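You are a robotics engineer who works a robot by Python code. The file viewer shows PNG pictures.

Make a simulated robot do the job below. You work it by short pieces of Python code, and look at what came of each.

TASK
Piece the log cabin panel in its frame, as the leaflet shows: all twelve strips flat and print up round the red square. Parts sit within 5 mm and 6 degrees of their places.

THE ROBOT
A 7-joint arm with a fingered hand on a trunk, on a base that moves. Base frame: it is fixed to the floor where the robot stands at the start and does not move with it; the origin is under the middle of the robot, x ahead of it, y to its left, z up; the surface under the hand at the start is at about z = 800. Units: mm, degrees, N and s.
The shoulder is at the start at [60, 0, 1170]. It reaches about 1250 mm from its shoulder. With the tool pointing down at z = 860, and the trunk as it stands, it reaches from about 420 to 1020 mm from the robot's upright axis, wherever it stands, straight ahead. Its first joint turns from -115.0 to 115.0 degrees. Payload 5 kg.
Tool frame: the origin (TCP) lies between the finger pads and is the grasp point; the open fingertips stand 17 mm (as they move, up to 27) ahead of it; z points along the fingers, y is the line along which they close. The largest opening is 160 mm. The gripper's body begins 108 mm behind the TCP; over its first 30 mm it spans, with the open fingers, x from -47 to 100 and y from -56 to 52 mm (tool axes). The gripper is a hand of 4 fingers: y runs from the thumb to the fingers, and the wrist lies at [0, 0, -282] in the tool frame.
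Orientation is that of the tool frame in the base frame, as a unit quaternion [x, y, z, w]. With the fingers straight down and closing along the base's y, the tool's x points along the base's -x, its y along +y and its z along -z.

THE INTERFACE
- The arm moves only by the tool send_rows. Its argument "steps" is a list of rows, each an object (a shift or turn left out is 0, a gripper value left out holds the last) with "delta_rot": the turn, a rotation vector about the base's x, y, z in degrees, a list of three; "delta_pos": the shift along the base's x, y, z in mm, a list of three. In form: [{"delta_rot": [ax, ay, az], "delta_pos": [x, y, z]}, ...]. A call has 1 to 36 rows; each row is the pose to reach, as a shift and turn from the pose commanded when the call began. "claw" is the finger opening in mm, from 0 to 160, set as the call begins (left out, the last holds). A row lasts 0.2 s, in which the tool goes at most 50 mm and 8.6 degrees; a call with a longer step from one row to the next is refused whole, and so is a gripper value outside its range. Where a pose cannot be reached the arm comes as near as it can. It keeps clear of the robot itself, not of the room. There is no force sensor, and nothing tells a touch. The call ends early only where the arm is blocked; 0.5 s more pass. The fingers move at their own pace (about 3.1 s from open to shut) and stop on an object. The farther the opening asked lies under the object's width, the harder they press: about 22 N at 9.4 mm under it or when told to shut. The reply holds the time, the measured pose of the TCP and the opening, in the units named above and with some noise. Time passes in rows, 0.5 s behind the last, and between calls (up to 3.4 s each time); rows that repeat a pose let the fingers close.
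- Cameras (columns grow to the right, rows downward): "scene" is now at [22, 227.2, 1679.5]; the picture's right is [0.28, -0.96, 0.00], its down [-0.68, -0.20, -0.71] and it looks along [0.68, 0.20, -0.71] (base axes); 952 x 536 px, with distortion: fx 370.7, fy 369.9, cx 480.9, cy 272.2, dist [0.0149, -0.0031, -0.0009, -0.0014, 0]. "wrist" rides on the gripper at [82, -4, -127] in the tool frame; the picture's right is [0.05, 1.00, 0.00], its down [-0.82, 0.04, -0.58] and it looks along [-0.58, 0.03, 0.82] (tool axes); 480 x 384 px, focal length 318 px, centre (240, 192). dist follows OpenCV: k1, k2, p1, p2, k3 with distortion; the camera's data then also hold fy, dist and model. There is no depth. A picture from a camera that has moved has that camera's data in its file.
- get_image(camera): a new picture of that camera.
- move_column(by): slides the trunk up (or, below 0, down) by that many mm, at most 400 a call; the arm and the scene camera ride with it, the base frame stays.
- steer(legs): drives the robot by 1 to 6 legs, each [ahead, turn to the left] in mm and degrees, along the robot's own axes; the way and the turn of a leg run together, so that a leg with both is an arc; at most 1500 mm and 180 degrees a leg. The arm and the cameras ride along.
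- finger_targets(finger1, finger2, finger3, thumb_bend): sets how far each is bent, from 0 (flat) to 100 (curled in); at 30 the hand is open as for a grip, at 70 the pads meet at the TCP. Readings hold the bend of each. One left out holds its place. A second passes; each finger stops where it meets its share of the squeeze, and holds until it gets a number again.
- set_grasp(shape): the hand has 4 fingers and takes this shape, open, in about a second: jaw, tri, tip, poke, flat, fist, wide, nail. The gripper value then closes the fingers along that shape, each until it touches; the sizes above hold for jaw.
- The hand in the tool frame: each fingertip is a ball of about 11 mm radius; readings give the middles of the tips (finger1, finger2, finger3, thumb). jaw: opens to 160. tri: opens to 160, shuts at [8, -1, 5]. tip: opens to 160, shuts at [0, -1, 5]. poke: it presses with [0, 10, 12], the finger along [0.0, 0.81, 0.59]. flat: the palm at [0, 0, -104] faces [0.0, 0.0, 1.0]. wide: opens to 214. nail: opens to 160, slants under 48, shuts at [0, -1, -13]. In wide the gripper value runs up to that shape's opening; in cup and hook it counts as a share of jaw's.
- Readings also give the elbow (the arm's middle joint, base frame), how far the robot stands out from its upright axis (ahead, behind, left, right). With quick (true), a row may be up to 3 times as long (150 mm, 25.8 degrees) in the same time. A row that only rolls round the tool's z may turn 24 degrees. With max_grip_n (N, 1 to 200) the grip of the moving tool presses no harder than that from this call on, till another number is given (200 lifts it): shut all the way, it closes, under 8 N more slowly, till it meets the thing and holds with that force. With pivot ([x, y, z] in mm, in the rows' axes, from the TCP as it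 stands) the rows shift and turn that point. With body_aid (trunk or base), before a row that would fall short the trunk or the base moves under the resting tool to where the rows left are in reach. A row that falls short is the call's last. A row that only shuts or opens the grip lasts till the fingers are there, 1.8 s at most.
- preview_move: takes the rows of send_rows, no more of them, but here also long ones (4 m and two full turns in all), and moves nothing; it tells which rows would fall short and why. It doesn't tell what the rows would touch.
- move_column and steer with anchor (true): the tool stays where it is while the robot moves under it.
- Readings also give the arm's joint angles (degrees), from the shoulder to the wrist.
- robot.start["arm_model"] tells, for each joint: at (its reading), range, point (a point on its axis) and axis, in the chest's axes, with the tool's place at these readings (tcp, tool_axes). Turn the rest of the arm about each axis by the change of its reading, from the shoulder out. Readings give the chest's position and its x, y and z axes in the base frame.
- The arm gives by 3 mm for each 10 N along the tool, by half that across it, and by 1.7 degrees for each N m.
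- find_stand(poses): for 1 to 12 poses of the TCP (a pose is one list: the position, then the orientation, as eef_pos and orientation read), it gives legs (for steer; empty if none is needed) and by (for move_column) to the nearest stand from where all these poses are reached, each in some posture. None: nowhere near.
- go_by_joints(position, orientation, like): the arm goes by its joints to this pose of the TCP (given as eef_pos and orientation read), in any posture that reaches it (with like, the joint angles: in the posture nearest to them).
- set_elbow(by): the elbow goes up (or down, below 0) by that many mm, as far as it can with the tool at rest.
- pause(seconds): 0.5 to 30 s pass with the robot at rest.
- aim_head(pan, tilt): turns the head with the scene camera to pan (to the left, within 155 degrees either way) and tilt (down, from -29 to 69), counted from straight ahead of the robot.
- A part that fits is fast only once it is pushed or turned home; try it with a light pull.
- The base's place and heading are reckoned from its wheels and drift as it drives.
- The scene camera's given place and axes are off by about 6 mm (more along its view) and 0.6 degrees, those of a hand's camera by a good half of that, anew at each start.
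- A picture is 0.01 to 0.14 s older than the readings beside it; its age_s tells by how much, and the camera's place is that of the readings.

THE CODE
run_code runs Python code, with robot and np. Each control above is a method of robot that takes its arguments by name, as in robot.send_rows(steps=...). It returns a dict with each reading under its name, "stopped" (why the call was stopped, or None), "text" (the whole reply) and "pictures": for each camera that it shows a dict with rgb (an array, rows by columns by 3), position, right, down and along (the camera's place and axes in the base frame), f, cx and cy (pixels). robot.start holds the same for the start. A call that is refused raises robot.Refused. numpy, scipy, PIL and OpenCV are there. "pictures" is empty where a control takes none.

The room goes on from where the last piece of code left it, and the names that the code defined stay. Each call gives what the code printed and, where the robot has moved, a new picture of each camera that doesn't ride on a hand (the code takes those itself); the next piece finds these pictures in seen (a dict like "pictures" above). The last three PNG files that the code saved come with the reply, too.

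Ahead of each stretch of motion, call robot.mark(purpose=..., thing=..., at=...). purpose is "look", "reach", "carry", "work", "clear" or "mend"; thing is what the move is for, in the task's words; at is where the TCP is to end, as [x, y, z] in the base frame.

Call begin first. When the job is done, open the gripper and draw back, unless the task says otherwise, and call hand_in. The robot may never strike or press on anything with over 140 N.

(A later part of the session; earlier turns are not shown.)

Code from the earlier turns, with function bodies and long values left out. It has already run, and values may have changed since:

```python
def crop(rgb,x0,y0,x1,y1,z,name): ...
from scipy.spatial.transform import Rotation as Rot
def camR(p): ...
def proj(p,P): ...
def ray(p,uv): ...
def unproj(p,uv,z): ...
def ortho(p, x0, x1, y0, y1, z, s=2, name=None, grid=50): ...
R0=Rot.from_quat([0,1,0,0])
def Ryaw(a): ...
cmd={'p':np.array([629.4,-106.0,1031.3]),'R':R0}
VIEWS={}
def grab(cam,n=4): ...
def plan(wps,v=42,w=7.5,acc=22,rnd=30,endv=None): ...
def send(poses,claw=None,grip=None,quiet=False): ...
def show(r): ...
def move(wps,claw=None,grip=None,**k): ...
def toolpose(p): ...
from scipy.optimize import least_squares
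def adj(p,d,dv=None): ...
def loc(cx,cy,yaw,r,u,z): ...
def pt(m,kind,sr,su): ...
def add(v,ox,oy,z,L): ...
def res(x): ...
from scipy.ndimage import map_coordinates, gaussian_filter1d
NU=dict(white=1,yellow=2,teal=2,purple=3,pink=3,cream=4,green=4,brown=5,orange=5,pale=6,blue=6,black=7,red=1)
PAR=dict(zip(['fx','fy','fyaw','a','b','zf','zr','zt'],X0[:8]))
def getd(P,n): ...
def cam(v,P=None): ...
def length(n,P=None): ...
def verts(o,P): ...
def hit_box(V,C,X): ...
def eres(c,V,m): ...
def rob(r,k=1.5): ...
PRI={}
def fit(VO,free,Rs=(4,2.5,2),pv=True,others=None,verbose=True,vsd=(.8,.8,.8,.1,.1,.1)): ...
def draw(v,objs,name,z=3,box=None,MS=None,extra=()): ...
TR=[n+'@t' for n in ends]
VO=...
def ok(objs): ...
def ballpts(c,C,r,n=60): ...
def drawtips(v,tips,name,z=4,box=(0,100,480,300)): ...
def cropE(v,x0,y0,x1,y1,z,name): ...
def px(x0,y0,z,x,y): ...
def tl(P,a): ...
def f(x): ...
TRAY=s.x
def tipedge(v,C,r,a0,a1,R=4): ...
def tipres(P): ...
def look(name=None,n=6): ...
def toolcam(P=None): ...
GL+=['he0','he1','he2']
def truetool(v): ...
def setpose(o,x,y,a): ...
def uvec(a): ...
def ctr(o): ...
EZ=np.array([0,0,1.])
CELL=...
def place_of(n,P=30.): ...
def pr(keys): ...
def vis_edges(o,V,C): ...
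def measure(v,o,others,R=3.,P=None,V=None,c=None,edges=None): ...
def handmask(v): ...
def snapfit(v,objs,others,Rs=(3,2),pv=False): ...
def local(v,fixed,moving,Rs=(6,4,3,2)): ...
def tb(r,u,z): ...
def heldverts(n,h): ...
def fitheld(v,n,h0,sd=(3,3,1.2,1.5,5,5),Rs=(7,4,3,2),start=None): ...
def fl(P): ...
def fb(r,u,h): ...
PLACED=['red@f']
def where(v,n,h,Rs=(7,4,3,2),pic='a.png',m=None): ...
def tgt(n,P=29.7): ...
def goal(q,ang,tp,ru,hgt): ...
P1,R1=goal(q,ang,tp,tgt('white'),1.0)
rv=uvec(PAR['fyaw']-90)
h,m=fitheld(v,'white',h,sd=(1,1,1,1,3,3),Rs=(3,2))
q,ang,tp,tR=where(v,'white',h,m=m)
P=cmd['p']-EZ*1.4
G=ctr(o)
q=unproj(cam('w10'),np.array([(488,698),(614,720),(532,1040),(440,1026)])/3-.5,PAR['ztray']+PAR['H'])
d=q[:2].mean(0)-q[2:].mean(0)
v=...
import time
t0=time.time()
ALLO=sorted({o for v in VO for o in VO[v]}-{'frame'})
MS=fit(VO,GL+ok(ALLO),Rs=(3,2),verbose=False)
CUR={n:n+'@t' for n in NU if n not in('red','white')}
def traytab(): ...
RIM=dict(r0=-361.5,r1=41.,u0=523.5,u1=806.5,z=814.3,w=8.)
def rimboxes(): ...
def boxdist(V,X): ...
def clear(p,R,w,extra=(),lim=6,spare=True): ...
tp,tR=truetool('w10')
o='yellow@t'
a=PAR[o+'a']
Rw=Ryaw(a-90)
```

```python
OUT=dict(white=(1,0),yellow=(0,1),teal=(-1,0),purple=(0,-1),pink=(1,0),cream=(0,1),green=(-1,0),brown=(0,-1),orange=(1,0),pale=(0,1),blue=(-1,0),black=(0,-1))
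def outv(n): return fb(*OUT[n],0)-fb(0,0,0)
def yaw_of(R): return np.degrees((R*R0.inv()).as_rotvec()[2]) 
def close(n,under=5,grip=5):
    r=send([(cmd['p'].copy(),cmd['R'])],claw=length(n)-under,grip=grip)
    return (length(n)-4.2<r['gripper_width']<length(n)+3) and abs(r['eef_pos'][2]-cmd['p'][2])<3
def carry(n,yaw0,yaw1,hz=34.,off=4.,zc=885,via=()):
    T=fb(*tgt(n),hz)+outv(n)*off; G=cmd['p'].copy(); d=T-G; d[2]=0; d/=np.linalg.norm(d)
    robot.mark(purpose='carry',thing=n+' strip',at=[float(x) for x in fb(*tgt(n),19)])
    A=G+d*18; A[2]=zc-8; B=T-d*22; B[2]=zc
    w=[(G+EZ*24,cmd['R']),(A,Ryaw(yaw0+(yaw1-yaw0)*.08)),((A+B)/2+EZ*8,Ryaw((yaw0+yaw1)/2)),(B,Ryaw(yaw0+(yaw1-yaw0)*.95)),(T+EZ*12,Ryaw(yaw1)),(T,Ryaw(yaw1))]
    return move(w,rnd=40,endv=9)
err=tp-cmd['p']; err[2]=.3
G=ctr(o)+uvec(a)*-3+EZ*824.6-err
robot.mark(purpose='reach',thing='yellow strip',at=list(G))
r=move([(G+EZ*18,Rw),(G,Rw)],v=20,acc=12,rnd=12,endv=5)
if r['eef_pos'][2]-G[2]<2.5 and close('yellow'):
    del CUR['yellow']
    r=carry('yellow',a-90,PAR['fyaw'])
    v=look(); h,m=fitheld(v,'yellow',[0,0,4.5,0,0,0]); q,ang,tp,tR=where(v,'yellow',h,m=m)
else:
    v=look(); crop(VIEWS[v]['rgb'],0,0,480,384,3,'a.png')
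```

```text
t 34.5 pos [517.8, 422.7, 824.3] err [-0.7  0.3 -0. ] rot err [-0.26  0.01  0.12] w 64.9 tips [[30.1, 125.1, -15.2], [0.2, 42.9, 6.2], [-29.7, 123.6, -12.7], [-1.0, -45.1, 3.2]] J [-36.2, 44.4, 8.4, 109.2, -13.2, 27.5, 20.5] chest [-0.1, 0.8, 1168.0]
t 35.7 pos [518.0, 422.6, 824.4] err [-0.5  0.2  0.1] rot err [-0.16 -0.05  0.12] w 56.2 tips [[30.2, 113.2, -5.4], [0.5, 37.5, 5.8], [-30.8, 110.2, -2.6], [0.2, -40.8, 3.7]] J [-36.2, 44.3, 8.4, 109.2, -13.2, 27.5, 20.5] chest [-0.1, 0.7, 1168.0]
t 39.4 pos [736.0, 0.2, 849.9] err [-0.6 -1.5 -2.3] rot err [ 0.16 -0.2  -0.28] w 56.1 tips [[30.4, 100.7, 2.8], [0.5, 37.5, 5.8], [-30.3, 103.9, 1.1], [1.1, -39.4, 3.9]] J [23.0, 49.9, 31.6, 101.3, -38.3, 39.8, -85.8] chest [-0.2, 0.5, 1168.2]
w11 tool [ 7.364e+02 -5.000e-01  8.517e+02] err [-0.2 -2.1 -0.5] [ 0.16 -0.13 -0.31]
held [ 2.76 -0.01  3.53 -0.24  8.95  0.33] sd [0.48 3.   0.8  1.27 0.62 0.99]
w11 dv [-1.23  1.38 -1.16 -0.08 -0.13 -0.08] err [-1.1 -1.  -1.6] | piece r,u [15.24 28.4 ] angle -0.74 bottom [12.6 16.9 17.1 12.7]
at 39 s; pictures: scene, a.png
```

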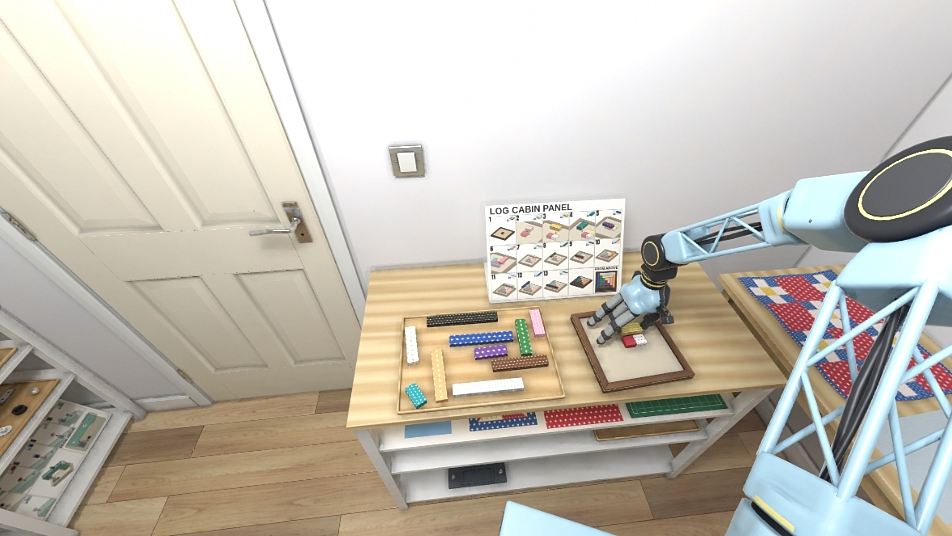

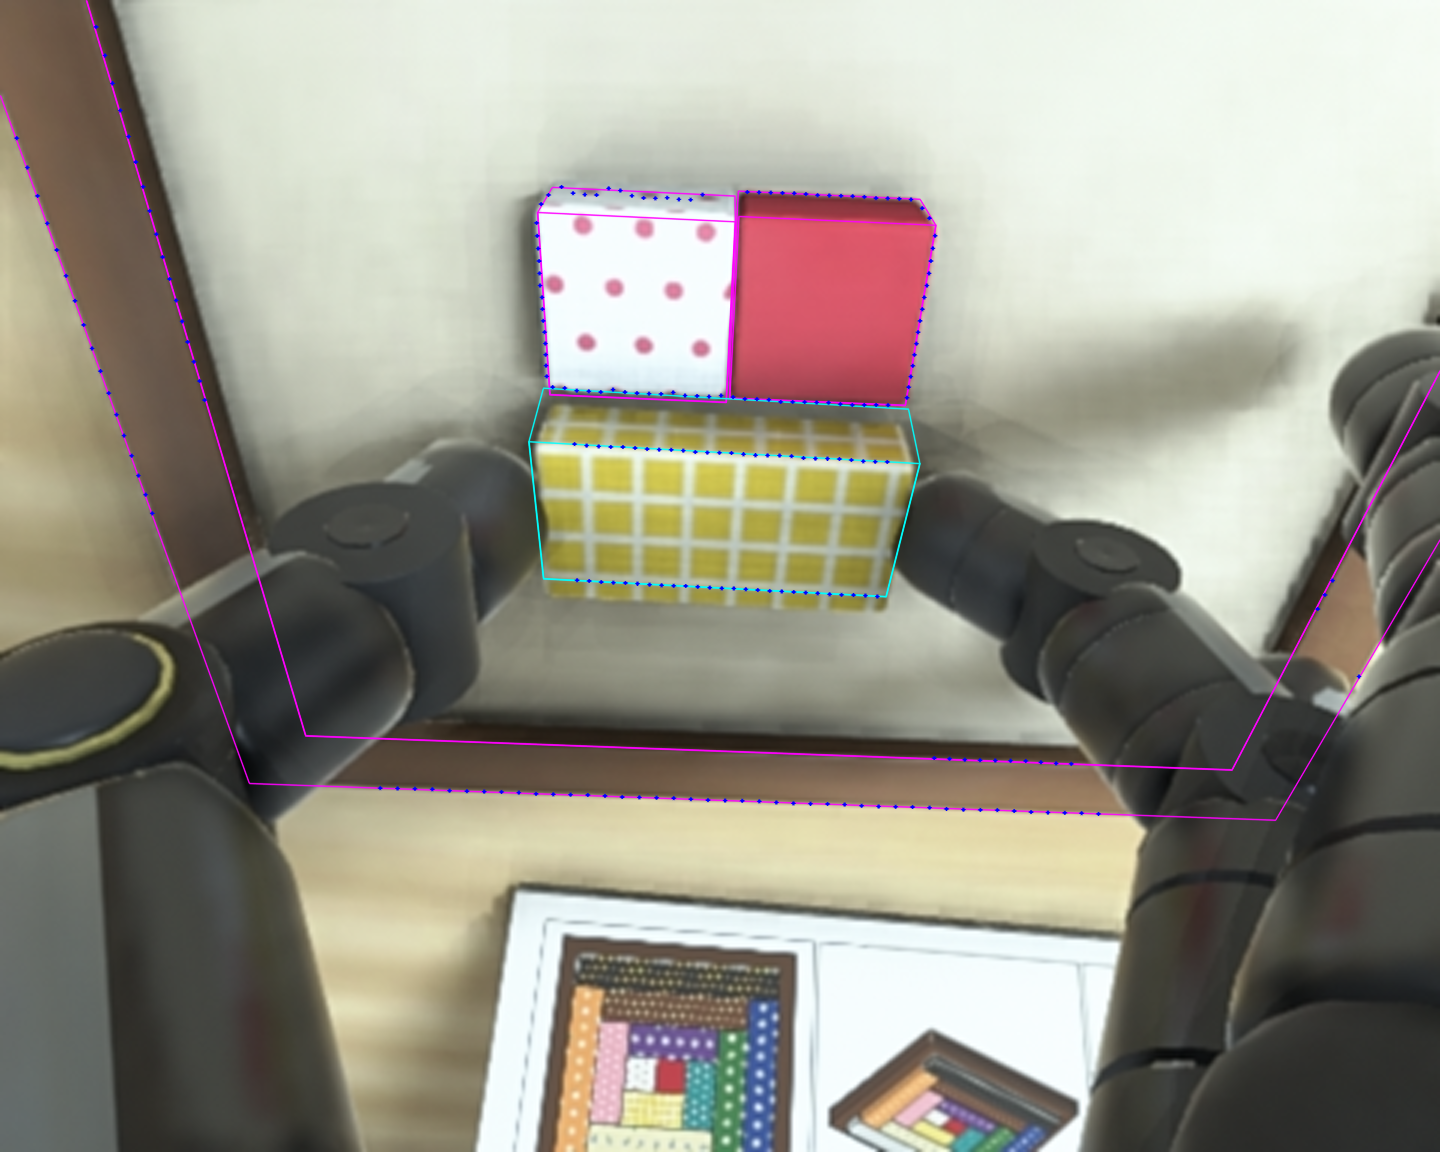

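```python
from scipy.ndimage import gaussian_filter
def grid(n,st=.6,ins=1.3):
    xs=np.arange(-PAR['W']/2+ins,PAR['W']/2-ins,st); ys=np.arange(-length(n)/2+ins,length(n)/2-ins,st)
    return np.meshgrid(xs-xs.mean(),ys-ys.mean(),indexing='ij')
def samp(v,c,X):
    uv=proj(c,X); im=VIEWS[v]['rgb']; mk=handmask(v)
    ok=(uv[...,0]>1)&(uv[...,0]<478)&(uv[...,1]>1)&(uv[...,1]<382)
    ok&=~mk[np.clip(uv[...,1],0,383).astype(int),np.clip(uv[...,0],0,479).astype(int)]
    return np.stack([map_coordinates(im[...,k],[uv[...,1],uv[...,0]],order=1,mode='nearest') for k in range(3)],-1),ok
def hp(I,ok):
    w=ok.astype(float); out=[]
    for k in range(3):
        out.append(gaussian_filter(I[...,k]*w,.8)/(gaussian_filter(w,.8)+1e-6)-gaussian_filter(I[...,k]*w,7)/(gaussian_filter(w,7)+1e-6))
    return np.stack(out,-1)
TEX={}
def maketex(n,v,o,ax):
    """print of strip n from view v; ax = direction (deg) that the tool's y has at the grasp"""
    gx,gy=grid(n); d=(ax-PAR[o+'a']+90)%360-90; a=PAR[o+'a']+(180 if d>90 else 0)
    X=loc(PAR[o+'x'],PAR[o+'y'],a,-gx,gy,PAR['ztray']+PAR['H']); I,ok=samp(v,cam(v),X); TEX[n]=(hp(I,ok),ok)
def fitheld(v,n,h0,sd=(3,3,1.2,1.5,4,5),search=True):
    c=toolcam(); gx,gy=grid(n); Lc=np.stack([gx,gy,0*gx],-1); T,tok=TEX[n]; h0=np.array(h0,float); sd=np.array(sd,float)
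    X=lambda h:Lc@Rot.from_rotvec(h[3:],degrees=True).as_matrix().T+h[:3]
    def pair(h,ok=None):
        I,k=samp(v,c,X(h)); ok=(k&tok) if ok is None else ok; A=hp(I,ok)[ok].ravel(); B=T[ok].ravel(); return A/np.linalg.norm(A),B/np.linalg.norm(B),ok
    h=h0.copy()
    if search:
        best=-9
        for dx in np.arange(-3,3.1,1.5):
            for dy in np.arange(-3,3.1,1.5):
                for da in ((-3,0,3) if NU[n]<4 else (-1.5,0,1.5)):
                    g=h0+[dx,dy,0,0,0,da]; A,B,_=pair(g); s=A@B-.004*(dx*dx+dy*dy)
                    if s>best: best,h=s,g
    for _ in range(2):
        ok=pair(h)[2]
        def f(x): A,B,_=pair(x,ok); return np.r_[(A-B)*25,(x-h0)/sd]
        s=least_squares(lambda d:f(h+d-100),np.full(6,100.),diff_step=1e-3,max_nfev=12); h=h+s.x-100
    A,B,_=pair(h); print('held',h.round(2),'ncc',round(A@B,2),'sd',np.sqrt(np.diag(np.linalg.inv(s.jac.T@s.jac))).round(2)); return h,None
maketex('yellow','w10','yellow@t',PAR['yellow@ta'])
h,m=fitheld('w11','yellow',[0,0,4.5,0,0,0])
def refit_placed(v,n,h,which):
    tp,tR=truetool(v); HV=tR.apply(heldverts(n,h))+tp; objs=['frame']+PLACED
    for o in which:
        for k,s_ in zip('xya',(1.,1.,1.)): PRI[o+k]=(PAR[o+k],s_)
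    fit({v:objs},ok(which),Rs=(3,2),verbose=False,others={v:objs+[HV]},vsd=(1.3,1.3,1.3,.12,.12,.12))
    for o in which: print('  ',o,fl(ctr(o))[0,:2].round(2),round((PAR[o+'a']-PAR['fyaw']+45)%90-45,2))
refit_placed('w11','yellow',h,['white@f'])
q,ang,tp,tR=where('w11','yellow',h,Rs=(2,))
```

```text
held [ 0.06  0.07  4.65 -0.36  0.1   0.22] ncc 0.92 sd [0.28 0.05 0.42 0.57 0.65 0.34]
   white@f [29.93 -0.41] -0.03
w11 dv [-1.06  0.96 -1.06 -0.   -0.07 -0.04] err [-1.1 -1.2 -1.5] | piece r,u [15.33 32.12] angle -0.57 bottom [13.4 13.4 13.8 13.9]
at 39 s; pictures: a.png
```

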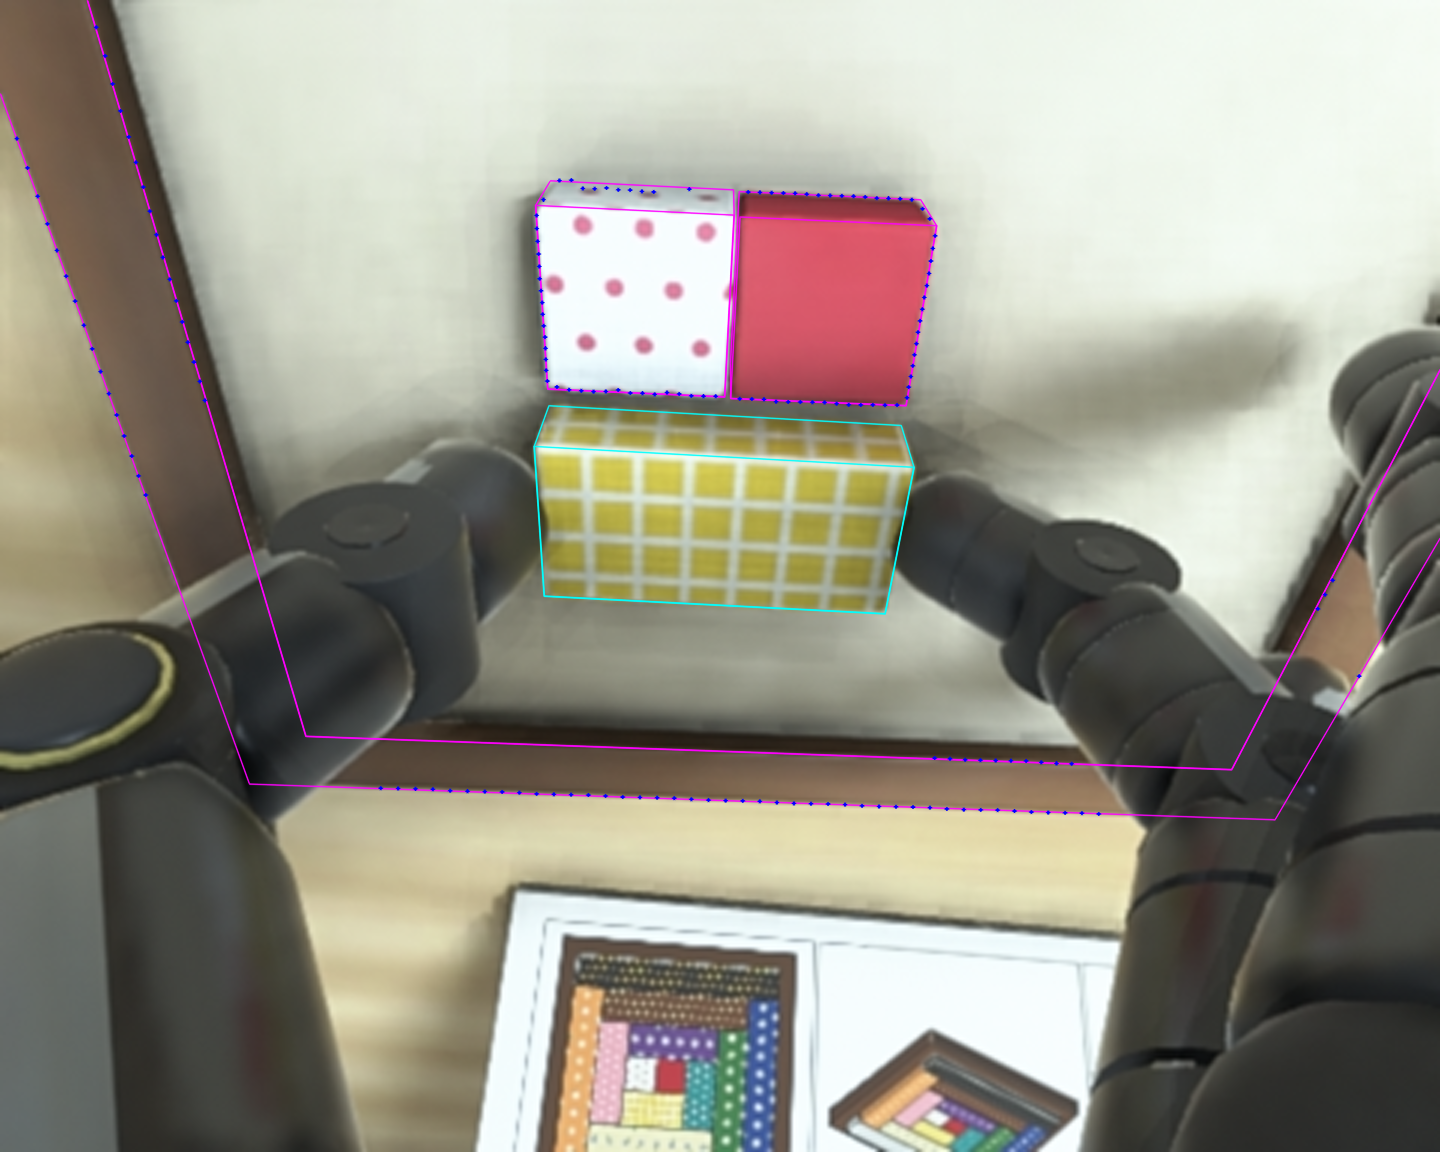

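```python
def lower(n,q,ang,tp,ru=None,hgt=.8,lat=2.2):
    P1,R1=goal(q,ang,tp,tgt(n) if ru is None else np.array(ru),hgt); ov=outv(n)
    return send([(P1+ov*(lat+.3)+EZ*8,R1),(P1+ov*lat*.85+EZ*3,R1),(P1+ov*lat*.35+EZ*.6,R1),(P1,R1)])
r=lower('yellow',q,ang,tp,ru=(14.9,29.5))
v=look(); h,m=fitheld(v,'yellow',h,sd=(1,1,.7,.7,2,2),search=False); q,ang,tp,tR=where(v,'yellow',h)
```

```text
t 40.5 pos [734.2, 1.3, 838.1] err [ 0.2  0.4 -1.3] rot err [ 0.25 -0.06 -0.02] w 56.1 tips [[30.4, 100.7, 2.8], [0.5, 37.5, 5.8], [-30.3, 103.9, 1.1], [1.1, -39.4, 3.9]] J [22.7, 50.7, 31.1, 101.5, -39.2, 38.9, -86.1] chest [-0.1, 0.5, 1168.2]
w12 tool [ 7.337e+02 -1.000e-01  8.394e+02] err [-0.3 -1.   0. ] [ 0.17 -0.12  0.21]
held [ 0.06  0.07  4.65 -0.36  0.1   0.22] ncc 0.91 sd [0.25 0.05 0.37 0.47 0.63 0.3 ]
w12 dv [ 0.58  0.92  0.53  0.01 -0.01 -0.1 ] err [ 0.3 -0.2  0.5] | piece r,u [14.56 31.23] angle 0.46 bottom [2.6 2.6 3.1 3.1]
at 41 s; pictures: scene, a.png
```

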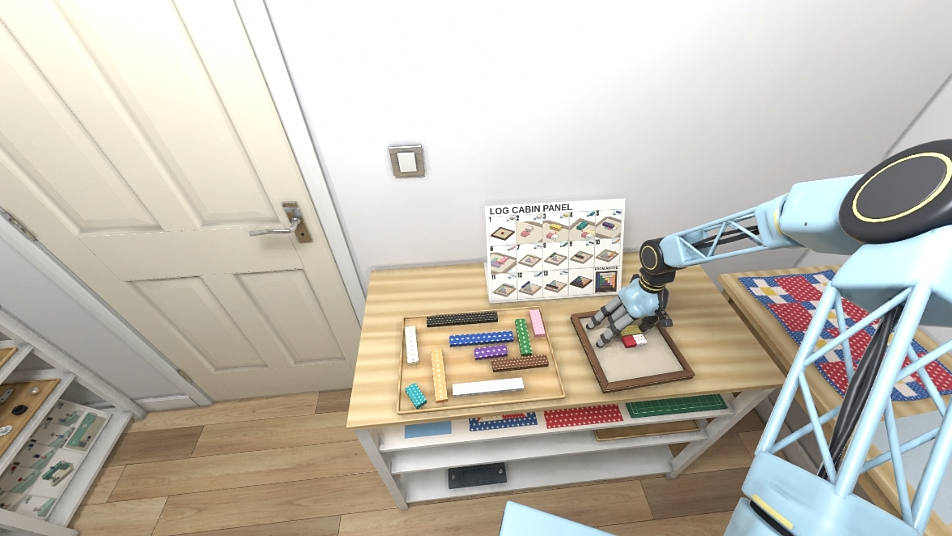

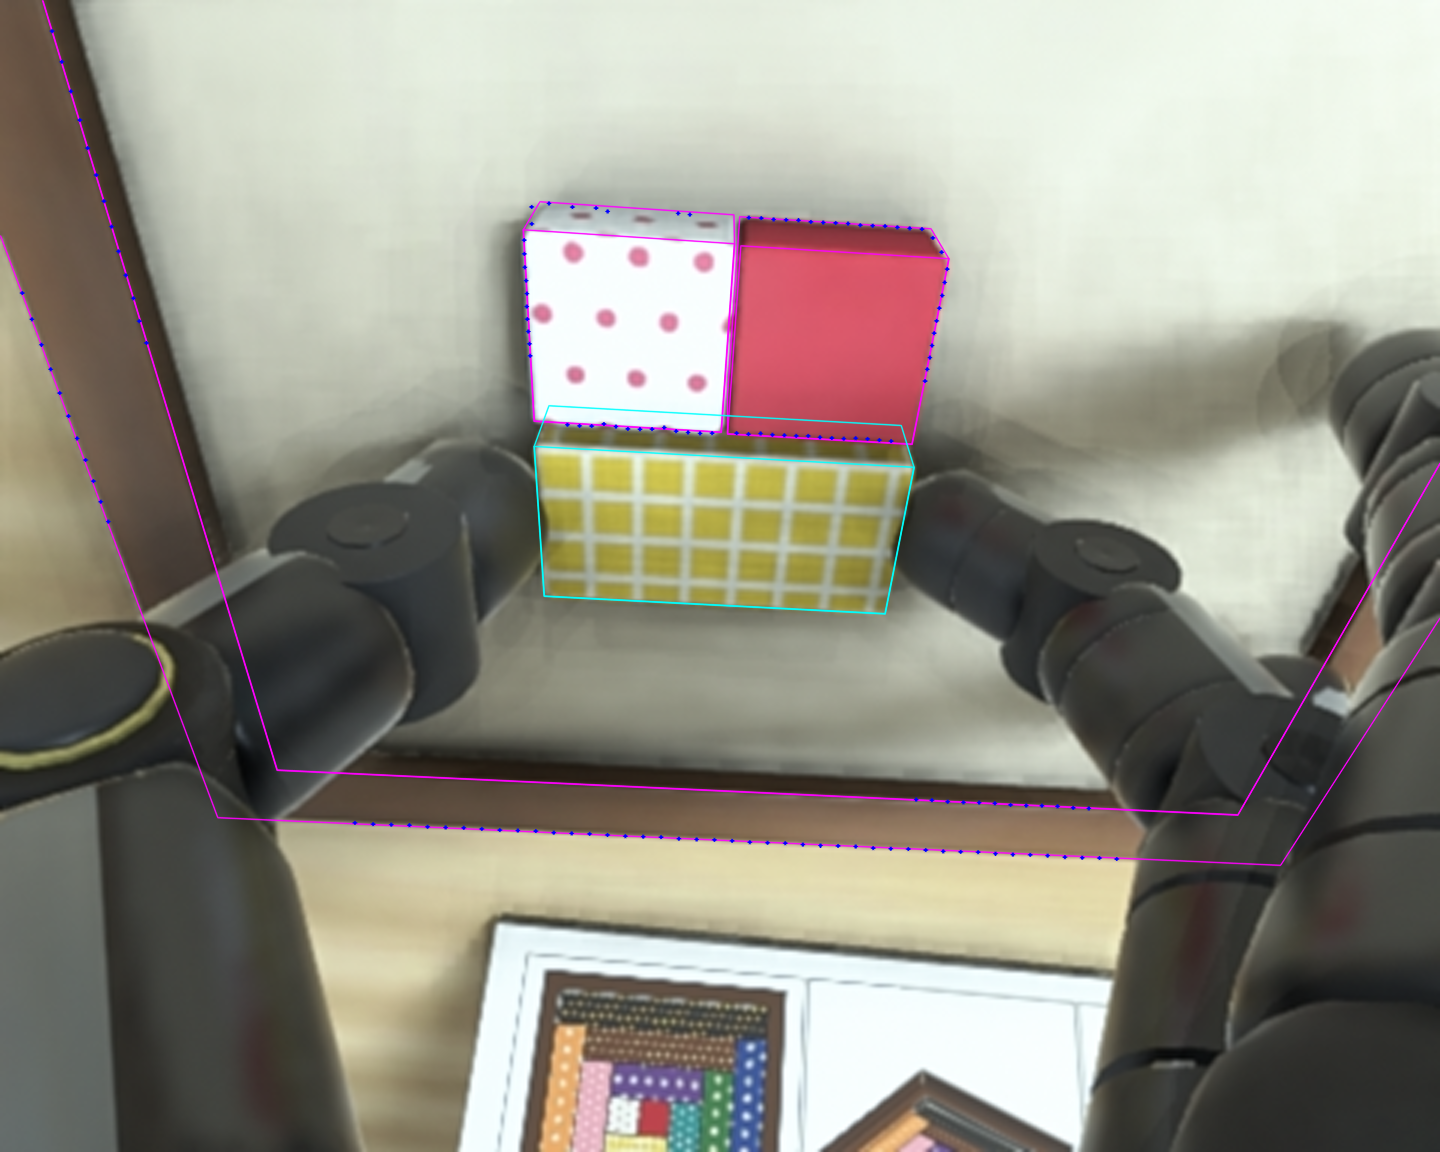

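```python
def settle(n,q,ang,tp,ru,hgt=.4):
    P1,R1=goal(q,ang,tp,np.array(ru),hgt); P0=cmd['p'].copy()
    return send([(P0+(P1-P0)*[.9,.9,.45],R1),(P1,R1)],quiet=True)
def placed(n,q,ang):
    c=q.mean(0); setpose(n+'@f',*fb(c[0],c[1],0)[:2],PAR['fyaw']+CELL[n][2]+ang); PLACED.append(n+'@f')
def release(n,claw,up=28):
    P=cmd['p'].copy(); robot.mark(purpose='clear',thing=n+' strip',at=[float(x) for x in P+EZ*up])
    return send([(P,cmd['R'])]+plan([(P+EZ*up,cmd['R'])],endv=22),claw=claw,quiet=True)
def reach(n,G,yaw0,yaw1,hz=855,zc=888,claw=None):
    T=np.array([G[0],G[1],hz]); S=cmd['p'].copy(); d=T-S; d[2]=0; d/=np.linalg.norm(d)
    robot.mark(purpose='reach',thing=n+' strip',at=[float(G[0]),float(G[1]),825.])
    A=S+d*35; A[2]=zc; B=T-d*30; B[2]=zc-4
    w=[(A,Ryaw(yaw0+(yaw1-yaw0)*.1)),((A+B)/2+EZ*4,Ryaw((yaw0+yaw1)/2)),(B,Ryaw(yaw0+(yaw1-yaw0)*.95)),(T,Ryaw(yaw1))]
    return move(w,claw=claw,rnd=45,endv=10)
r=settle('yellow',q,ang,tp,(14.9,29.3))
v=look(); h,m=fitheld(v,'yellow',h,sd=(1,1,.7,.7,2,2),search=False); q,ang,tp,tR=where(v,'yellow',h,pic='b.png')
if np.abs(q.mean(0)[:2]-[14.9,29.5]).max()<1.1 and q[4:,2].mean()<2:
    placed('yellow',q,ang); release('yellow',70)
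    o='teal@t'; r=reach('teal',ctr(o),PAR['fyaw'],PAR[o+'a']-90)
    v=look(); draw(v,list(CUR.values()),'a.png',extra=list(rimboxes().values()))
```

```text
w13 tool [7.315e+02 8.000e-01 8.381e+02] err [-1.   1.   1.1] [ 0.1  -0.09  0.21]
held [-0.11  0.04  4.5  -0.44  0.1   0.21] ncc 0.92 sd [0.24 0.05 0.36 0.46 0.64 0.29]
w13 dv [-0.13 -0.22  0.26  0.07 -0.09 -0.04] err [-0.9  0.9  1.6] | piece r,u [13.42 28.84] angle 0.06 bottom [1.4 1.3 1.8 1.9]
at 41 s; pictures: scene, b.png
```

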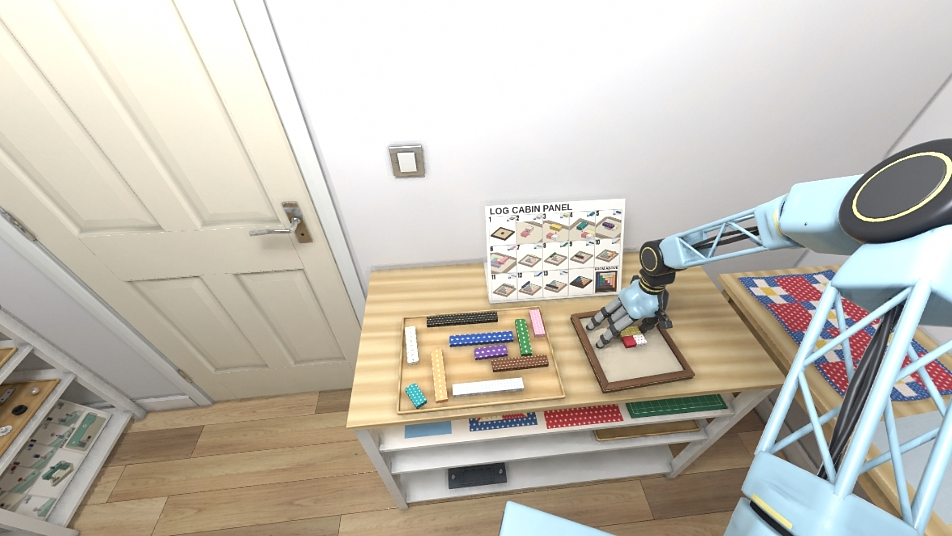

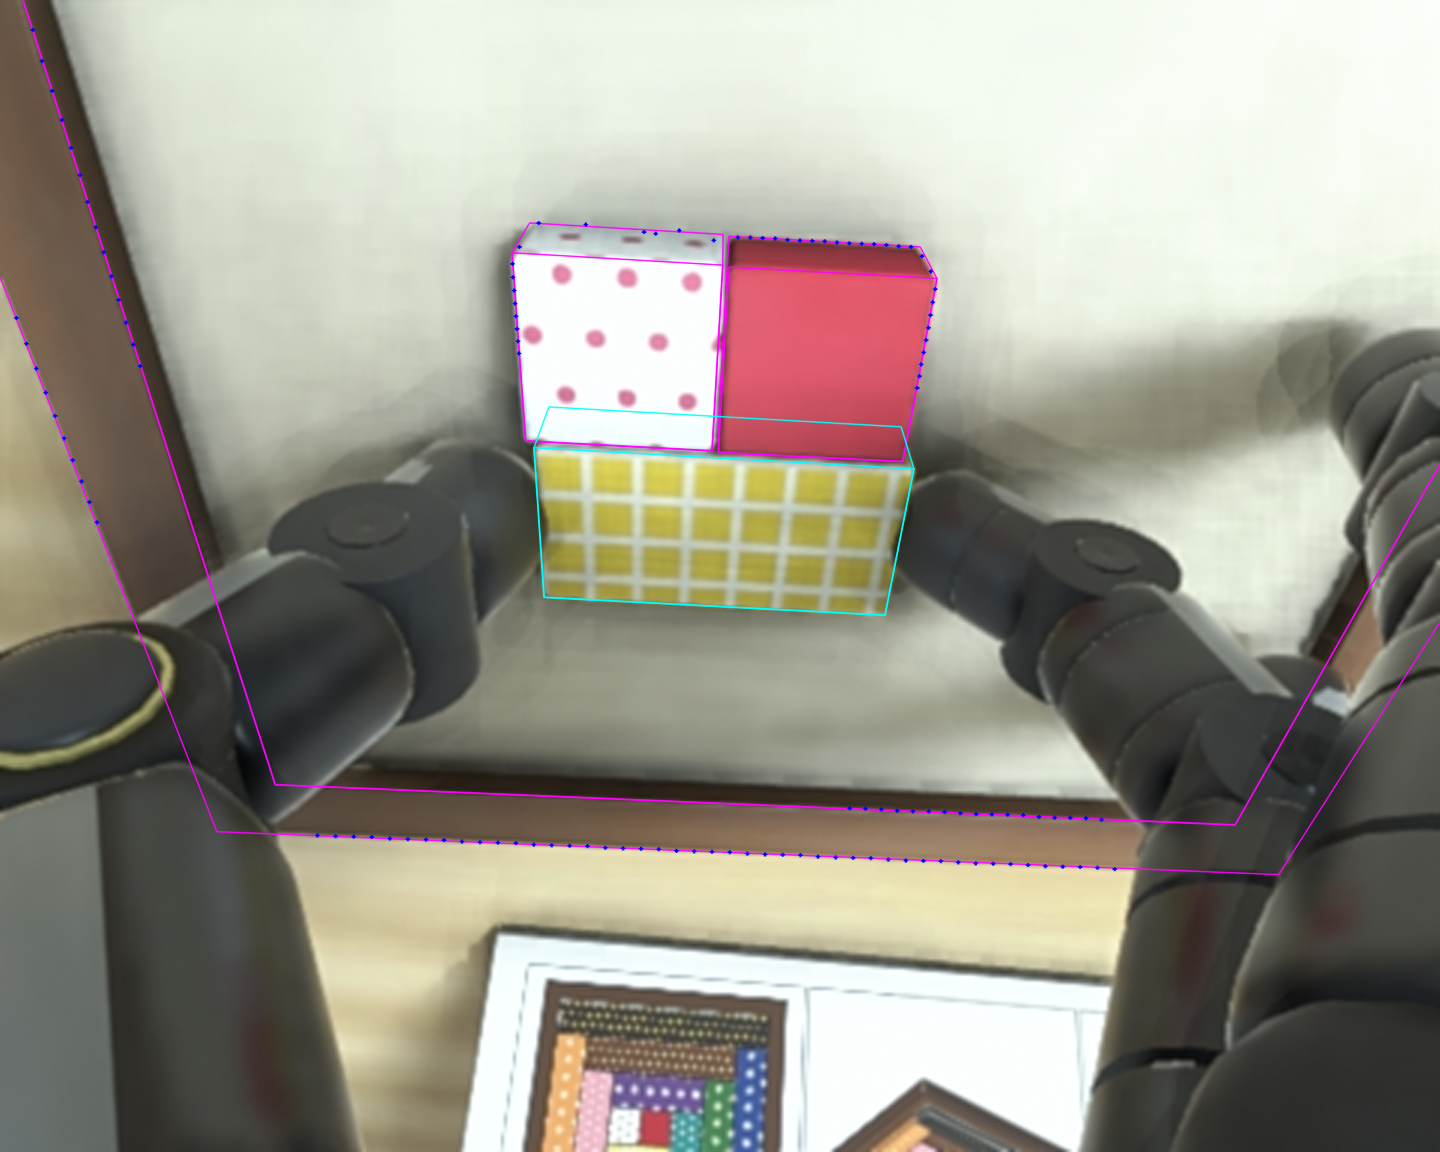

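```python
P1,R1=goal(q,ang,tp,np.array([14.9,29.2]),.3); r=send([(P1,R1)],quiet=True)
v=look(); h,m=fitheld(v,'yellow',h,sd=(1,1,.7,.7,2,2),search=False); q,ang,tp,tR=where(v,'yellow',h,pic=None)
if np.abs(q.mean(0)[:2]-[14.9,29.5]).max()<1.7 and q[4:,2].mean()<2:
    placed('yellow',q,ang); release('yellow',70)
    o='teal@t'; r=reach('teal',ctr(o),PAR['fyaw'],PAR[o+'a']-90)
    v=look(); draw(v,list(CUR.values()),'a.png',extra=list(rimboxes().values()))
```

```text
w14 tool [735.1  -1.9 838.3] err [ 1.7 -0.5  2.6] [ 0.07 -0.25  0.16]
held [ 0.02  0.53  4.17 -0.24 -0.09  0.06] ncc 0.92 sd [0.24 0.05 0.36 0.47 0.65 0.3 ]
w14 dv [-2.77  1.38 -0.87  0.07 -0.04  0.1 ] err [-1.1  1.2  1.8] | piece r,u [14.13 29.05] angle 0.25 bottom [0.9 0.7 0.9 1.1]
t 47.9 pos [397.7, 507.0, 854.8] err [ 1.2  0.5 -0.2] rot err [-0.15 -0.07  0.03] w 70.8 tips [[29.9, 125.4, -14.8], [-0.3, 46.5, 6.7], [-29.9, 121.8, -12.0], [0.0, -47.7, 4.8]] J [-45.4, 41.0, 13.7, 111.9, -18.6, 29.4, 21.1] chest [-0.1, 0.7, 1167.9]
w15 tool [396.9 506.1 855.4] err [ 0.4 -0.4  0.4] [-0.19  0.13  0.11]
at 48 s; pictures: scene, a.png
```

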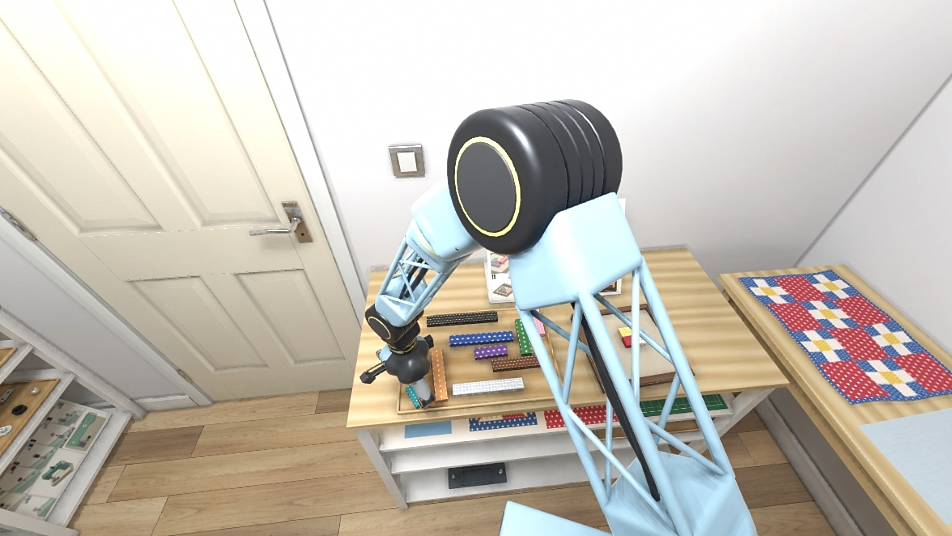

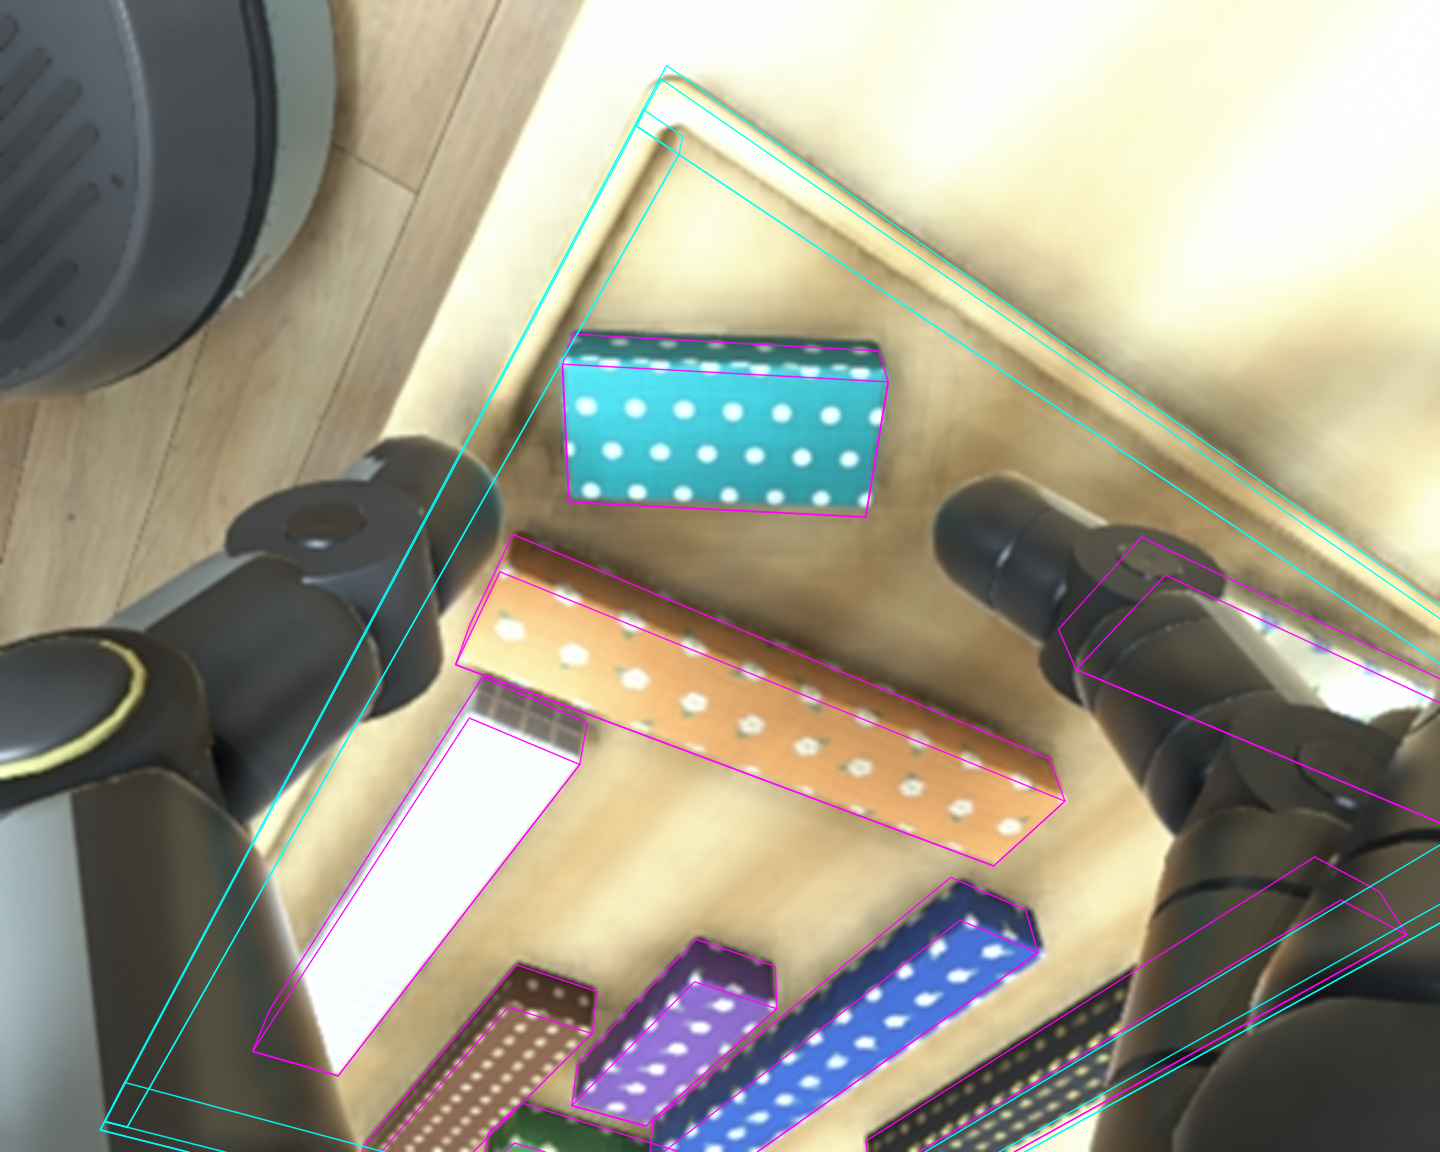

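```python
RIM['r0']=-363.5; RIM['u0']=522.5
MS,tp,tR=local(v,['orange@t','pale@t','purple@t','blue@t','brown@t2'],['teal@t'],Rs=(4,3,2)); draw(v,['teal@t','orange@t','pale@t','purple@t','blue@t'],'a.png',MS=MS)
maketex('teal',v,'teal@t',PAR['teal@ta'])
def simpush(o,end,off,dvec,n):
    # sticking point push; end=-1 near end; off = to the left of the axis
    c=ctr(o)[:2].copy(); a=np.radians(PAR[o+'a']); L=length(n); cc=.27*np.hypot(L,PAR['W'])
    rb=np.array([end*L/2,off])
    for k in range(100):
        Rm=np.array([[np.cos(a),-np.sin(a)],[np.sin(a),np.cos(a)]]); x,y=Rm@rb; vx,vy=np.array(dvec[:2])/100; D=cc*cc+x*x+y*y
        v_=np.array([(cc*cc+x*x)*vx+x*y*vy,x*y*vx+(cc*cc+y*y)*vy])/D; c+=v_; a+=(x*v_[1]-y*v_[0])/cc**2
    return c,np.degrees(a)
o='teal@t'; a=PAR[o+'a']; print(tl(verts(o,PAR)[:4],TRAY[0]).round(1).tolist())
sv=CUR.pop('teal')
for off in (0,5,8):
    for dd in (0,-8):
        c,a2=simpush(o,-1,off,uvec(a+dd)*21,'teal'); print(off,dd,round(a2-a,1),end=''); clear(np.r_[c,825],Ryaw(a2-90),65,lim=9)
CUR['teal']=sv
```

```text
w15 dv [ 0.42 -0.83 -0.   -0.15  0.07  0.09] true tool [397.2 505.1 855.4] err [ 0.8 -1.4  0.4] [-0.35  0.2   0.2 ]
teal@tx=395.49 teal@ty=506.29 teal@ta=52.41
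[[-320.8, 522.5], [-295.9, 537.2], [-325.9, 587.8], [-350.7, 573.1]]
0 0 0.0   [-334.   573.2] 825.0 ['fing-rimL:-2.3', 'thumb-rimN:0.4']
0 -8 5.5   [-333.7  573. ] 825.0 ['fing-rimL:-4.7', 'thumb-rimN:2.3']
5 0 -6.5   [-330.8  574.3] 825.0 ['fing-rimL:4.7', 'thumb-rimN:-0.8']
5 -8 -1.1   [-330.8  574.8] 825.0 ['fing-rimL:1.2', 'thumb-rimN:1.3']
8 0 -10.0   [-328.8  574.2] 825.0 ['fing-rimL:8.9', 'thumb-rimN:-1.7']
8 -8 -4.8   [-328.9  575.1] 825.0 ['fing-rimL:5.4', 'thumb-rimN:0.5']
at 48 s; pictures: a.png
```

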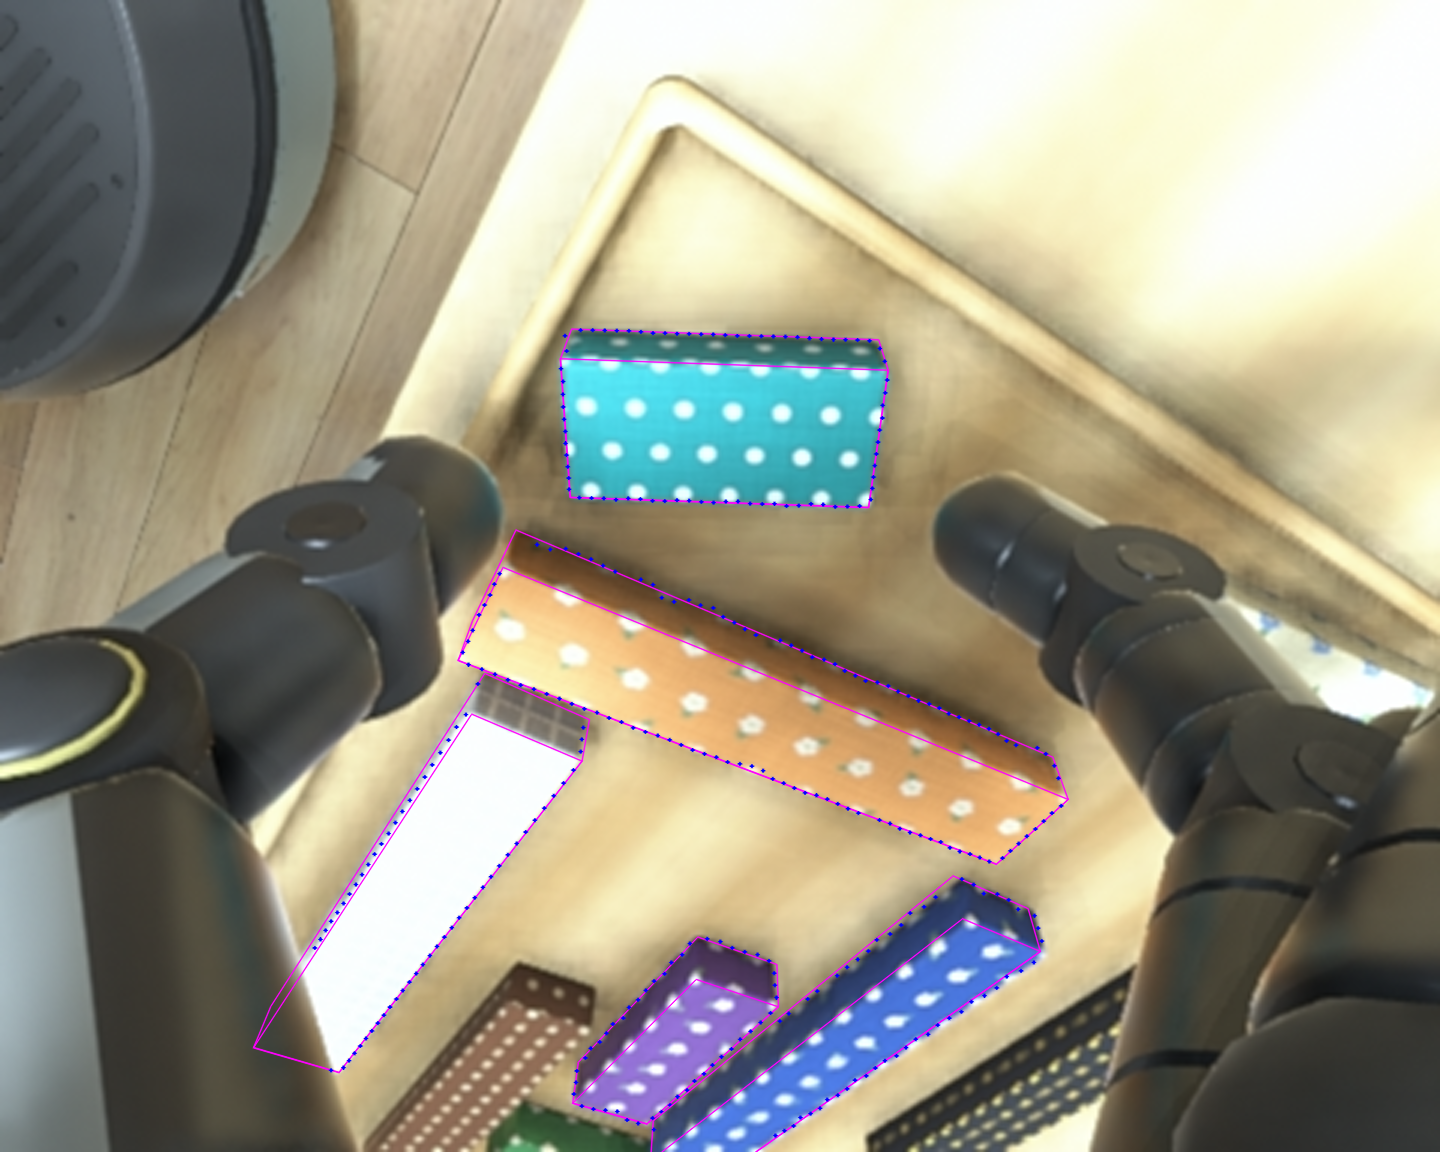

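```python
o='teal@t'; a=PAR[o+'a']; ax=uvec(a); lf=uvec(a+90); err=(tp-cmd['p'])*[1,1,0]
d=uvec(a-4); c,a2=simpush(o,-1,7,d*27,'teal'); print(a2-a)
S=ctr(o)-ax*(length('teal')/2+9.9+3)+lf*7   # thumb centre at the start
def tcp_for_thumb(T,yaw,z,w=70): return T+uvec(yaw)*(w/2+13)+EZ*z-err
rows=[(tcp_for_thumb(S+d*s,a+(a2-a)*f,z),Ryaw(a+(a2-a)*f-90)) for s,f,z in((0,0,848),(0,0,838),(.5,0,832.5),(5,.1,831.7),(12,.35,831.7),(20,.65,831.7),(27,.9,831.7),(30,1,831.7))]
r=send(rows)
v=look(); setpose('teal@t2',*c,a2); CUR['teal']='teal@t2'
MS,tp,tR=local(v,['orange@t','pale@t','purple@t','blue@t'],['teal@t2'],Rs=(9,6,4,2)); draw(v,['teal@t2','orange@t','pale@t','purple@t','blue@t'],'a.png',MS=MS,extra=list(rimboxes().values()))
o='teal@t2'; sv=CUR.pop('teal'); clear(ctr(o)+EZ*825,Ryaw(PAR[o+'a']-90),65,lim=9); CUR['teal']=sv
```

```text
-8.742633116090289
t 49.7 pos [417.1, 534.9, 830.4] err [-0.9  0.9 -1.3] rot err [-0.11  0.05  0.07] w 70.3 tips [[29.9, 125.4, -14.8], [0.0, 45.3, 6.2], [-29.9, 121.8, -12.0], [0.0, -47.7, 4.8]] J [-47.2, 45.3, 11.6, 106.2, -16.3, 30.2, 25.9] chest [-0.0, 0.8, 1167.9]
w16 tool [417.7 535.1 831.5] err [-0.3  1.1 -0.2] [-0.17  0.19  0.21]
w16 dv [ 1.   -2.3  -0.15 -0.06  0.21  0.04] true tool [418.3 532.8 831.1] err [ 0.2 -1.3 -0.6] [-0.23  0.4   0.24]
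teal@t2x=415.66 teal@t2y=525.38 teal@t2a=46.39
   [-333.6  581. ] 825.0 ['fing-rimL:1.7', 'thumb-rimN:5.4']
at 50 s; pictures: scene, a.png
```

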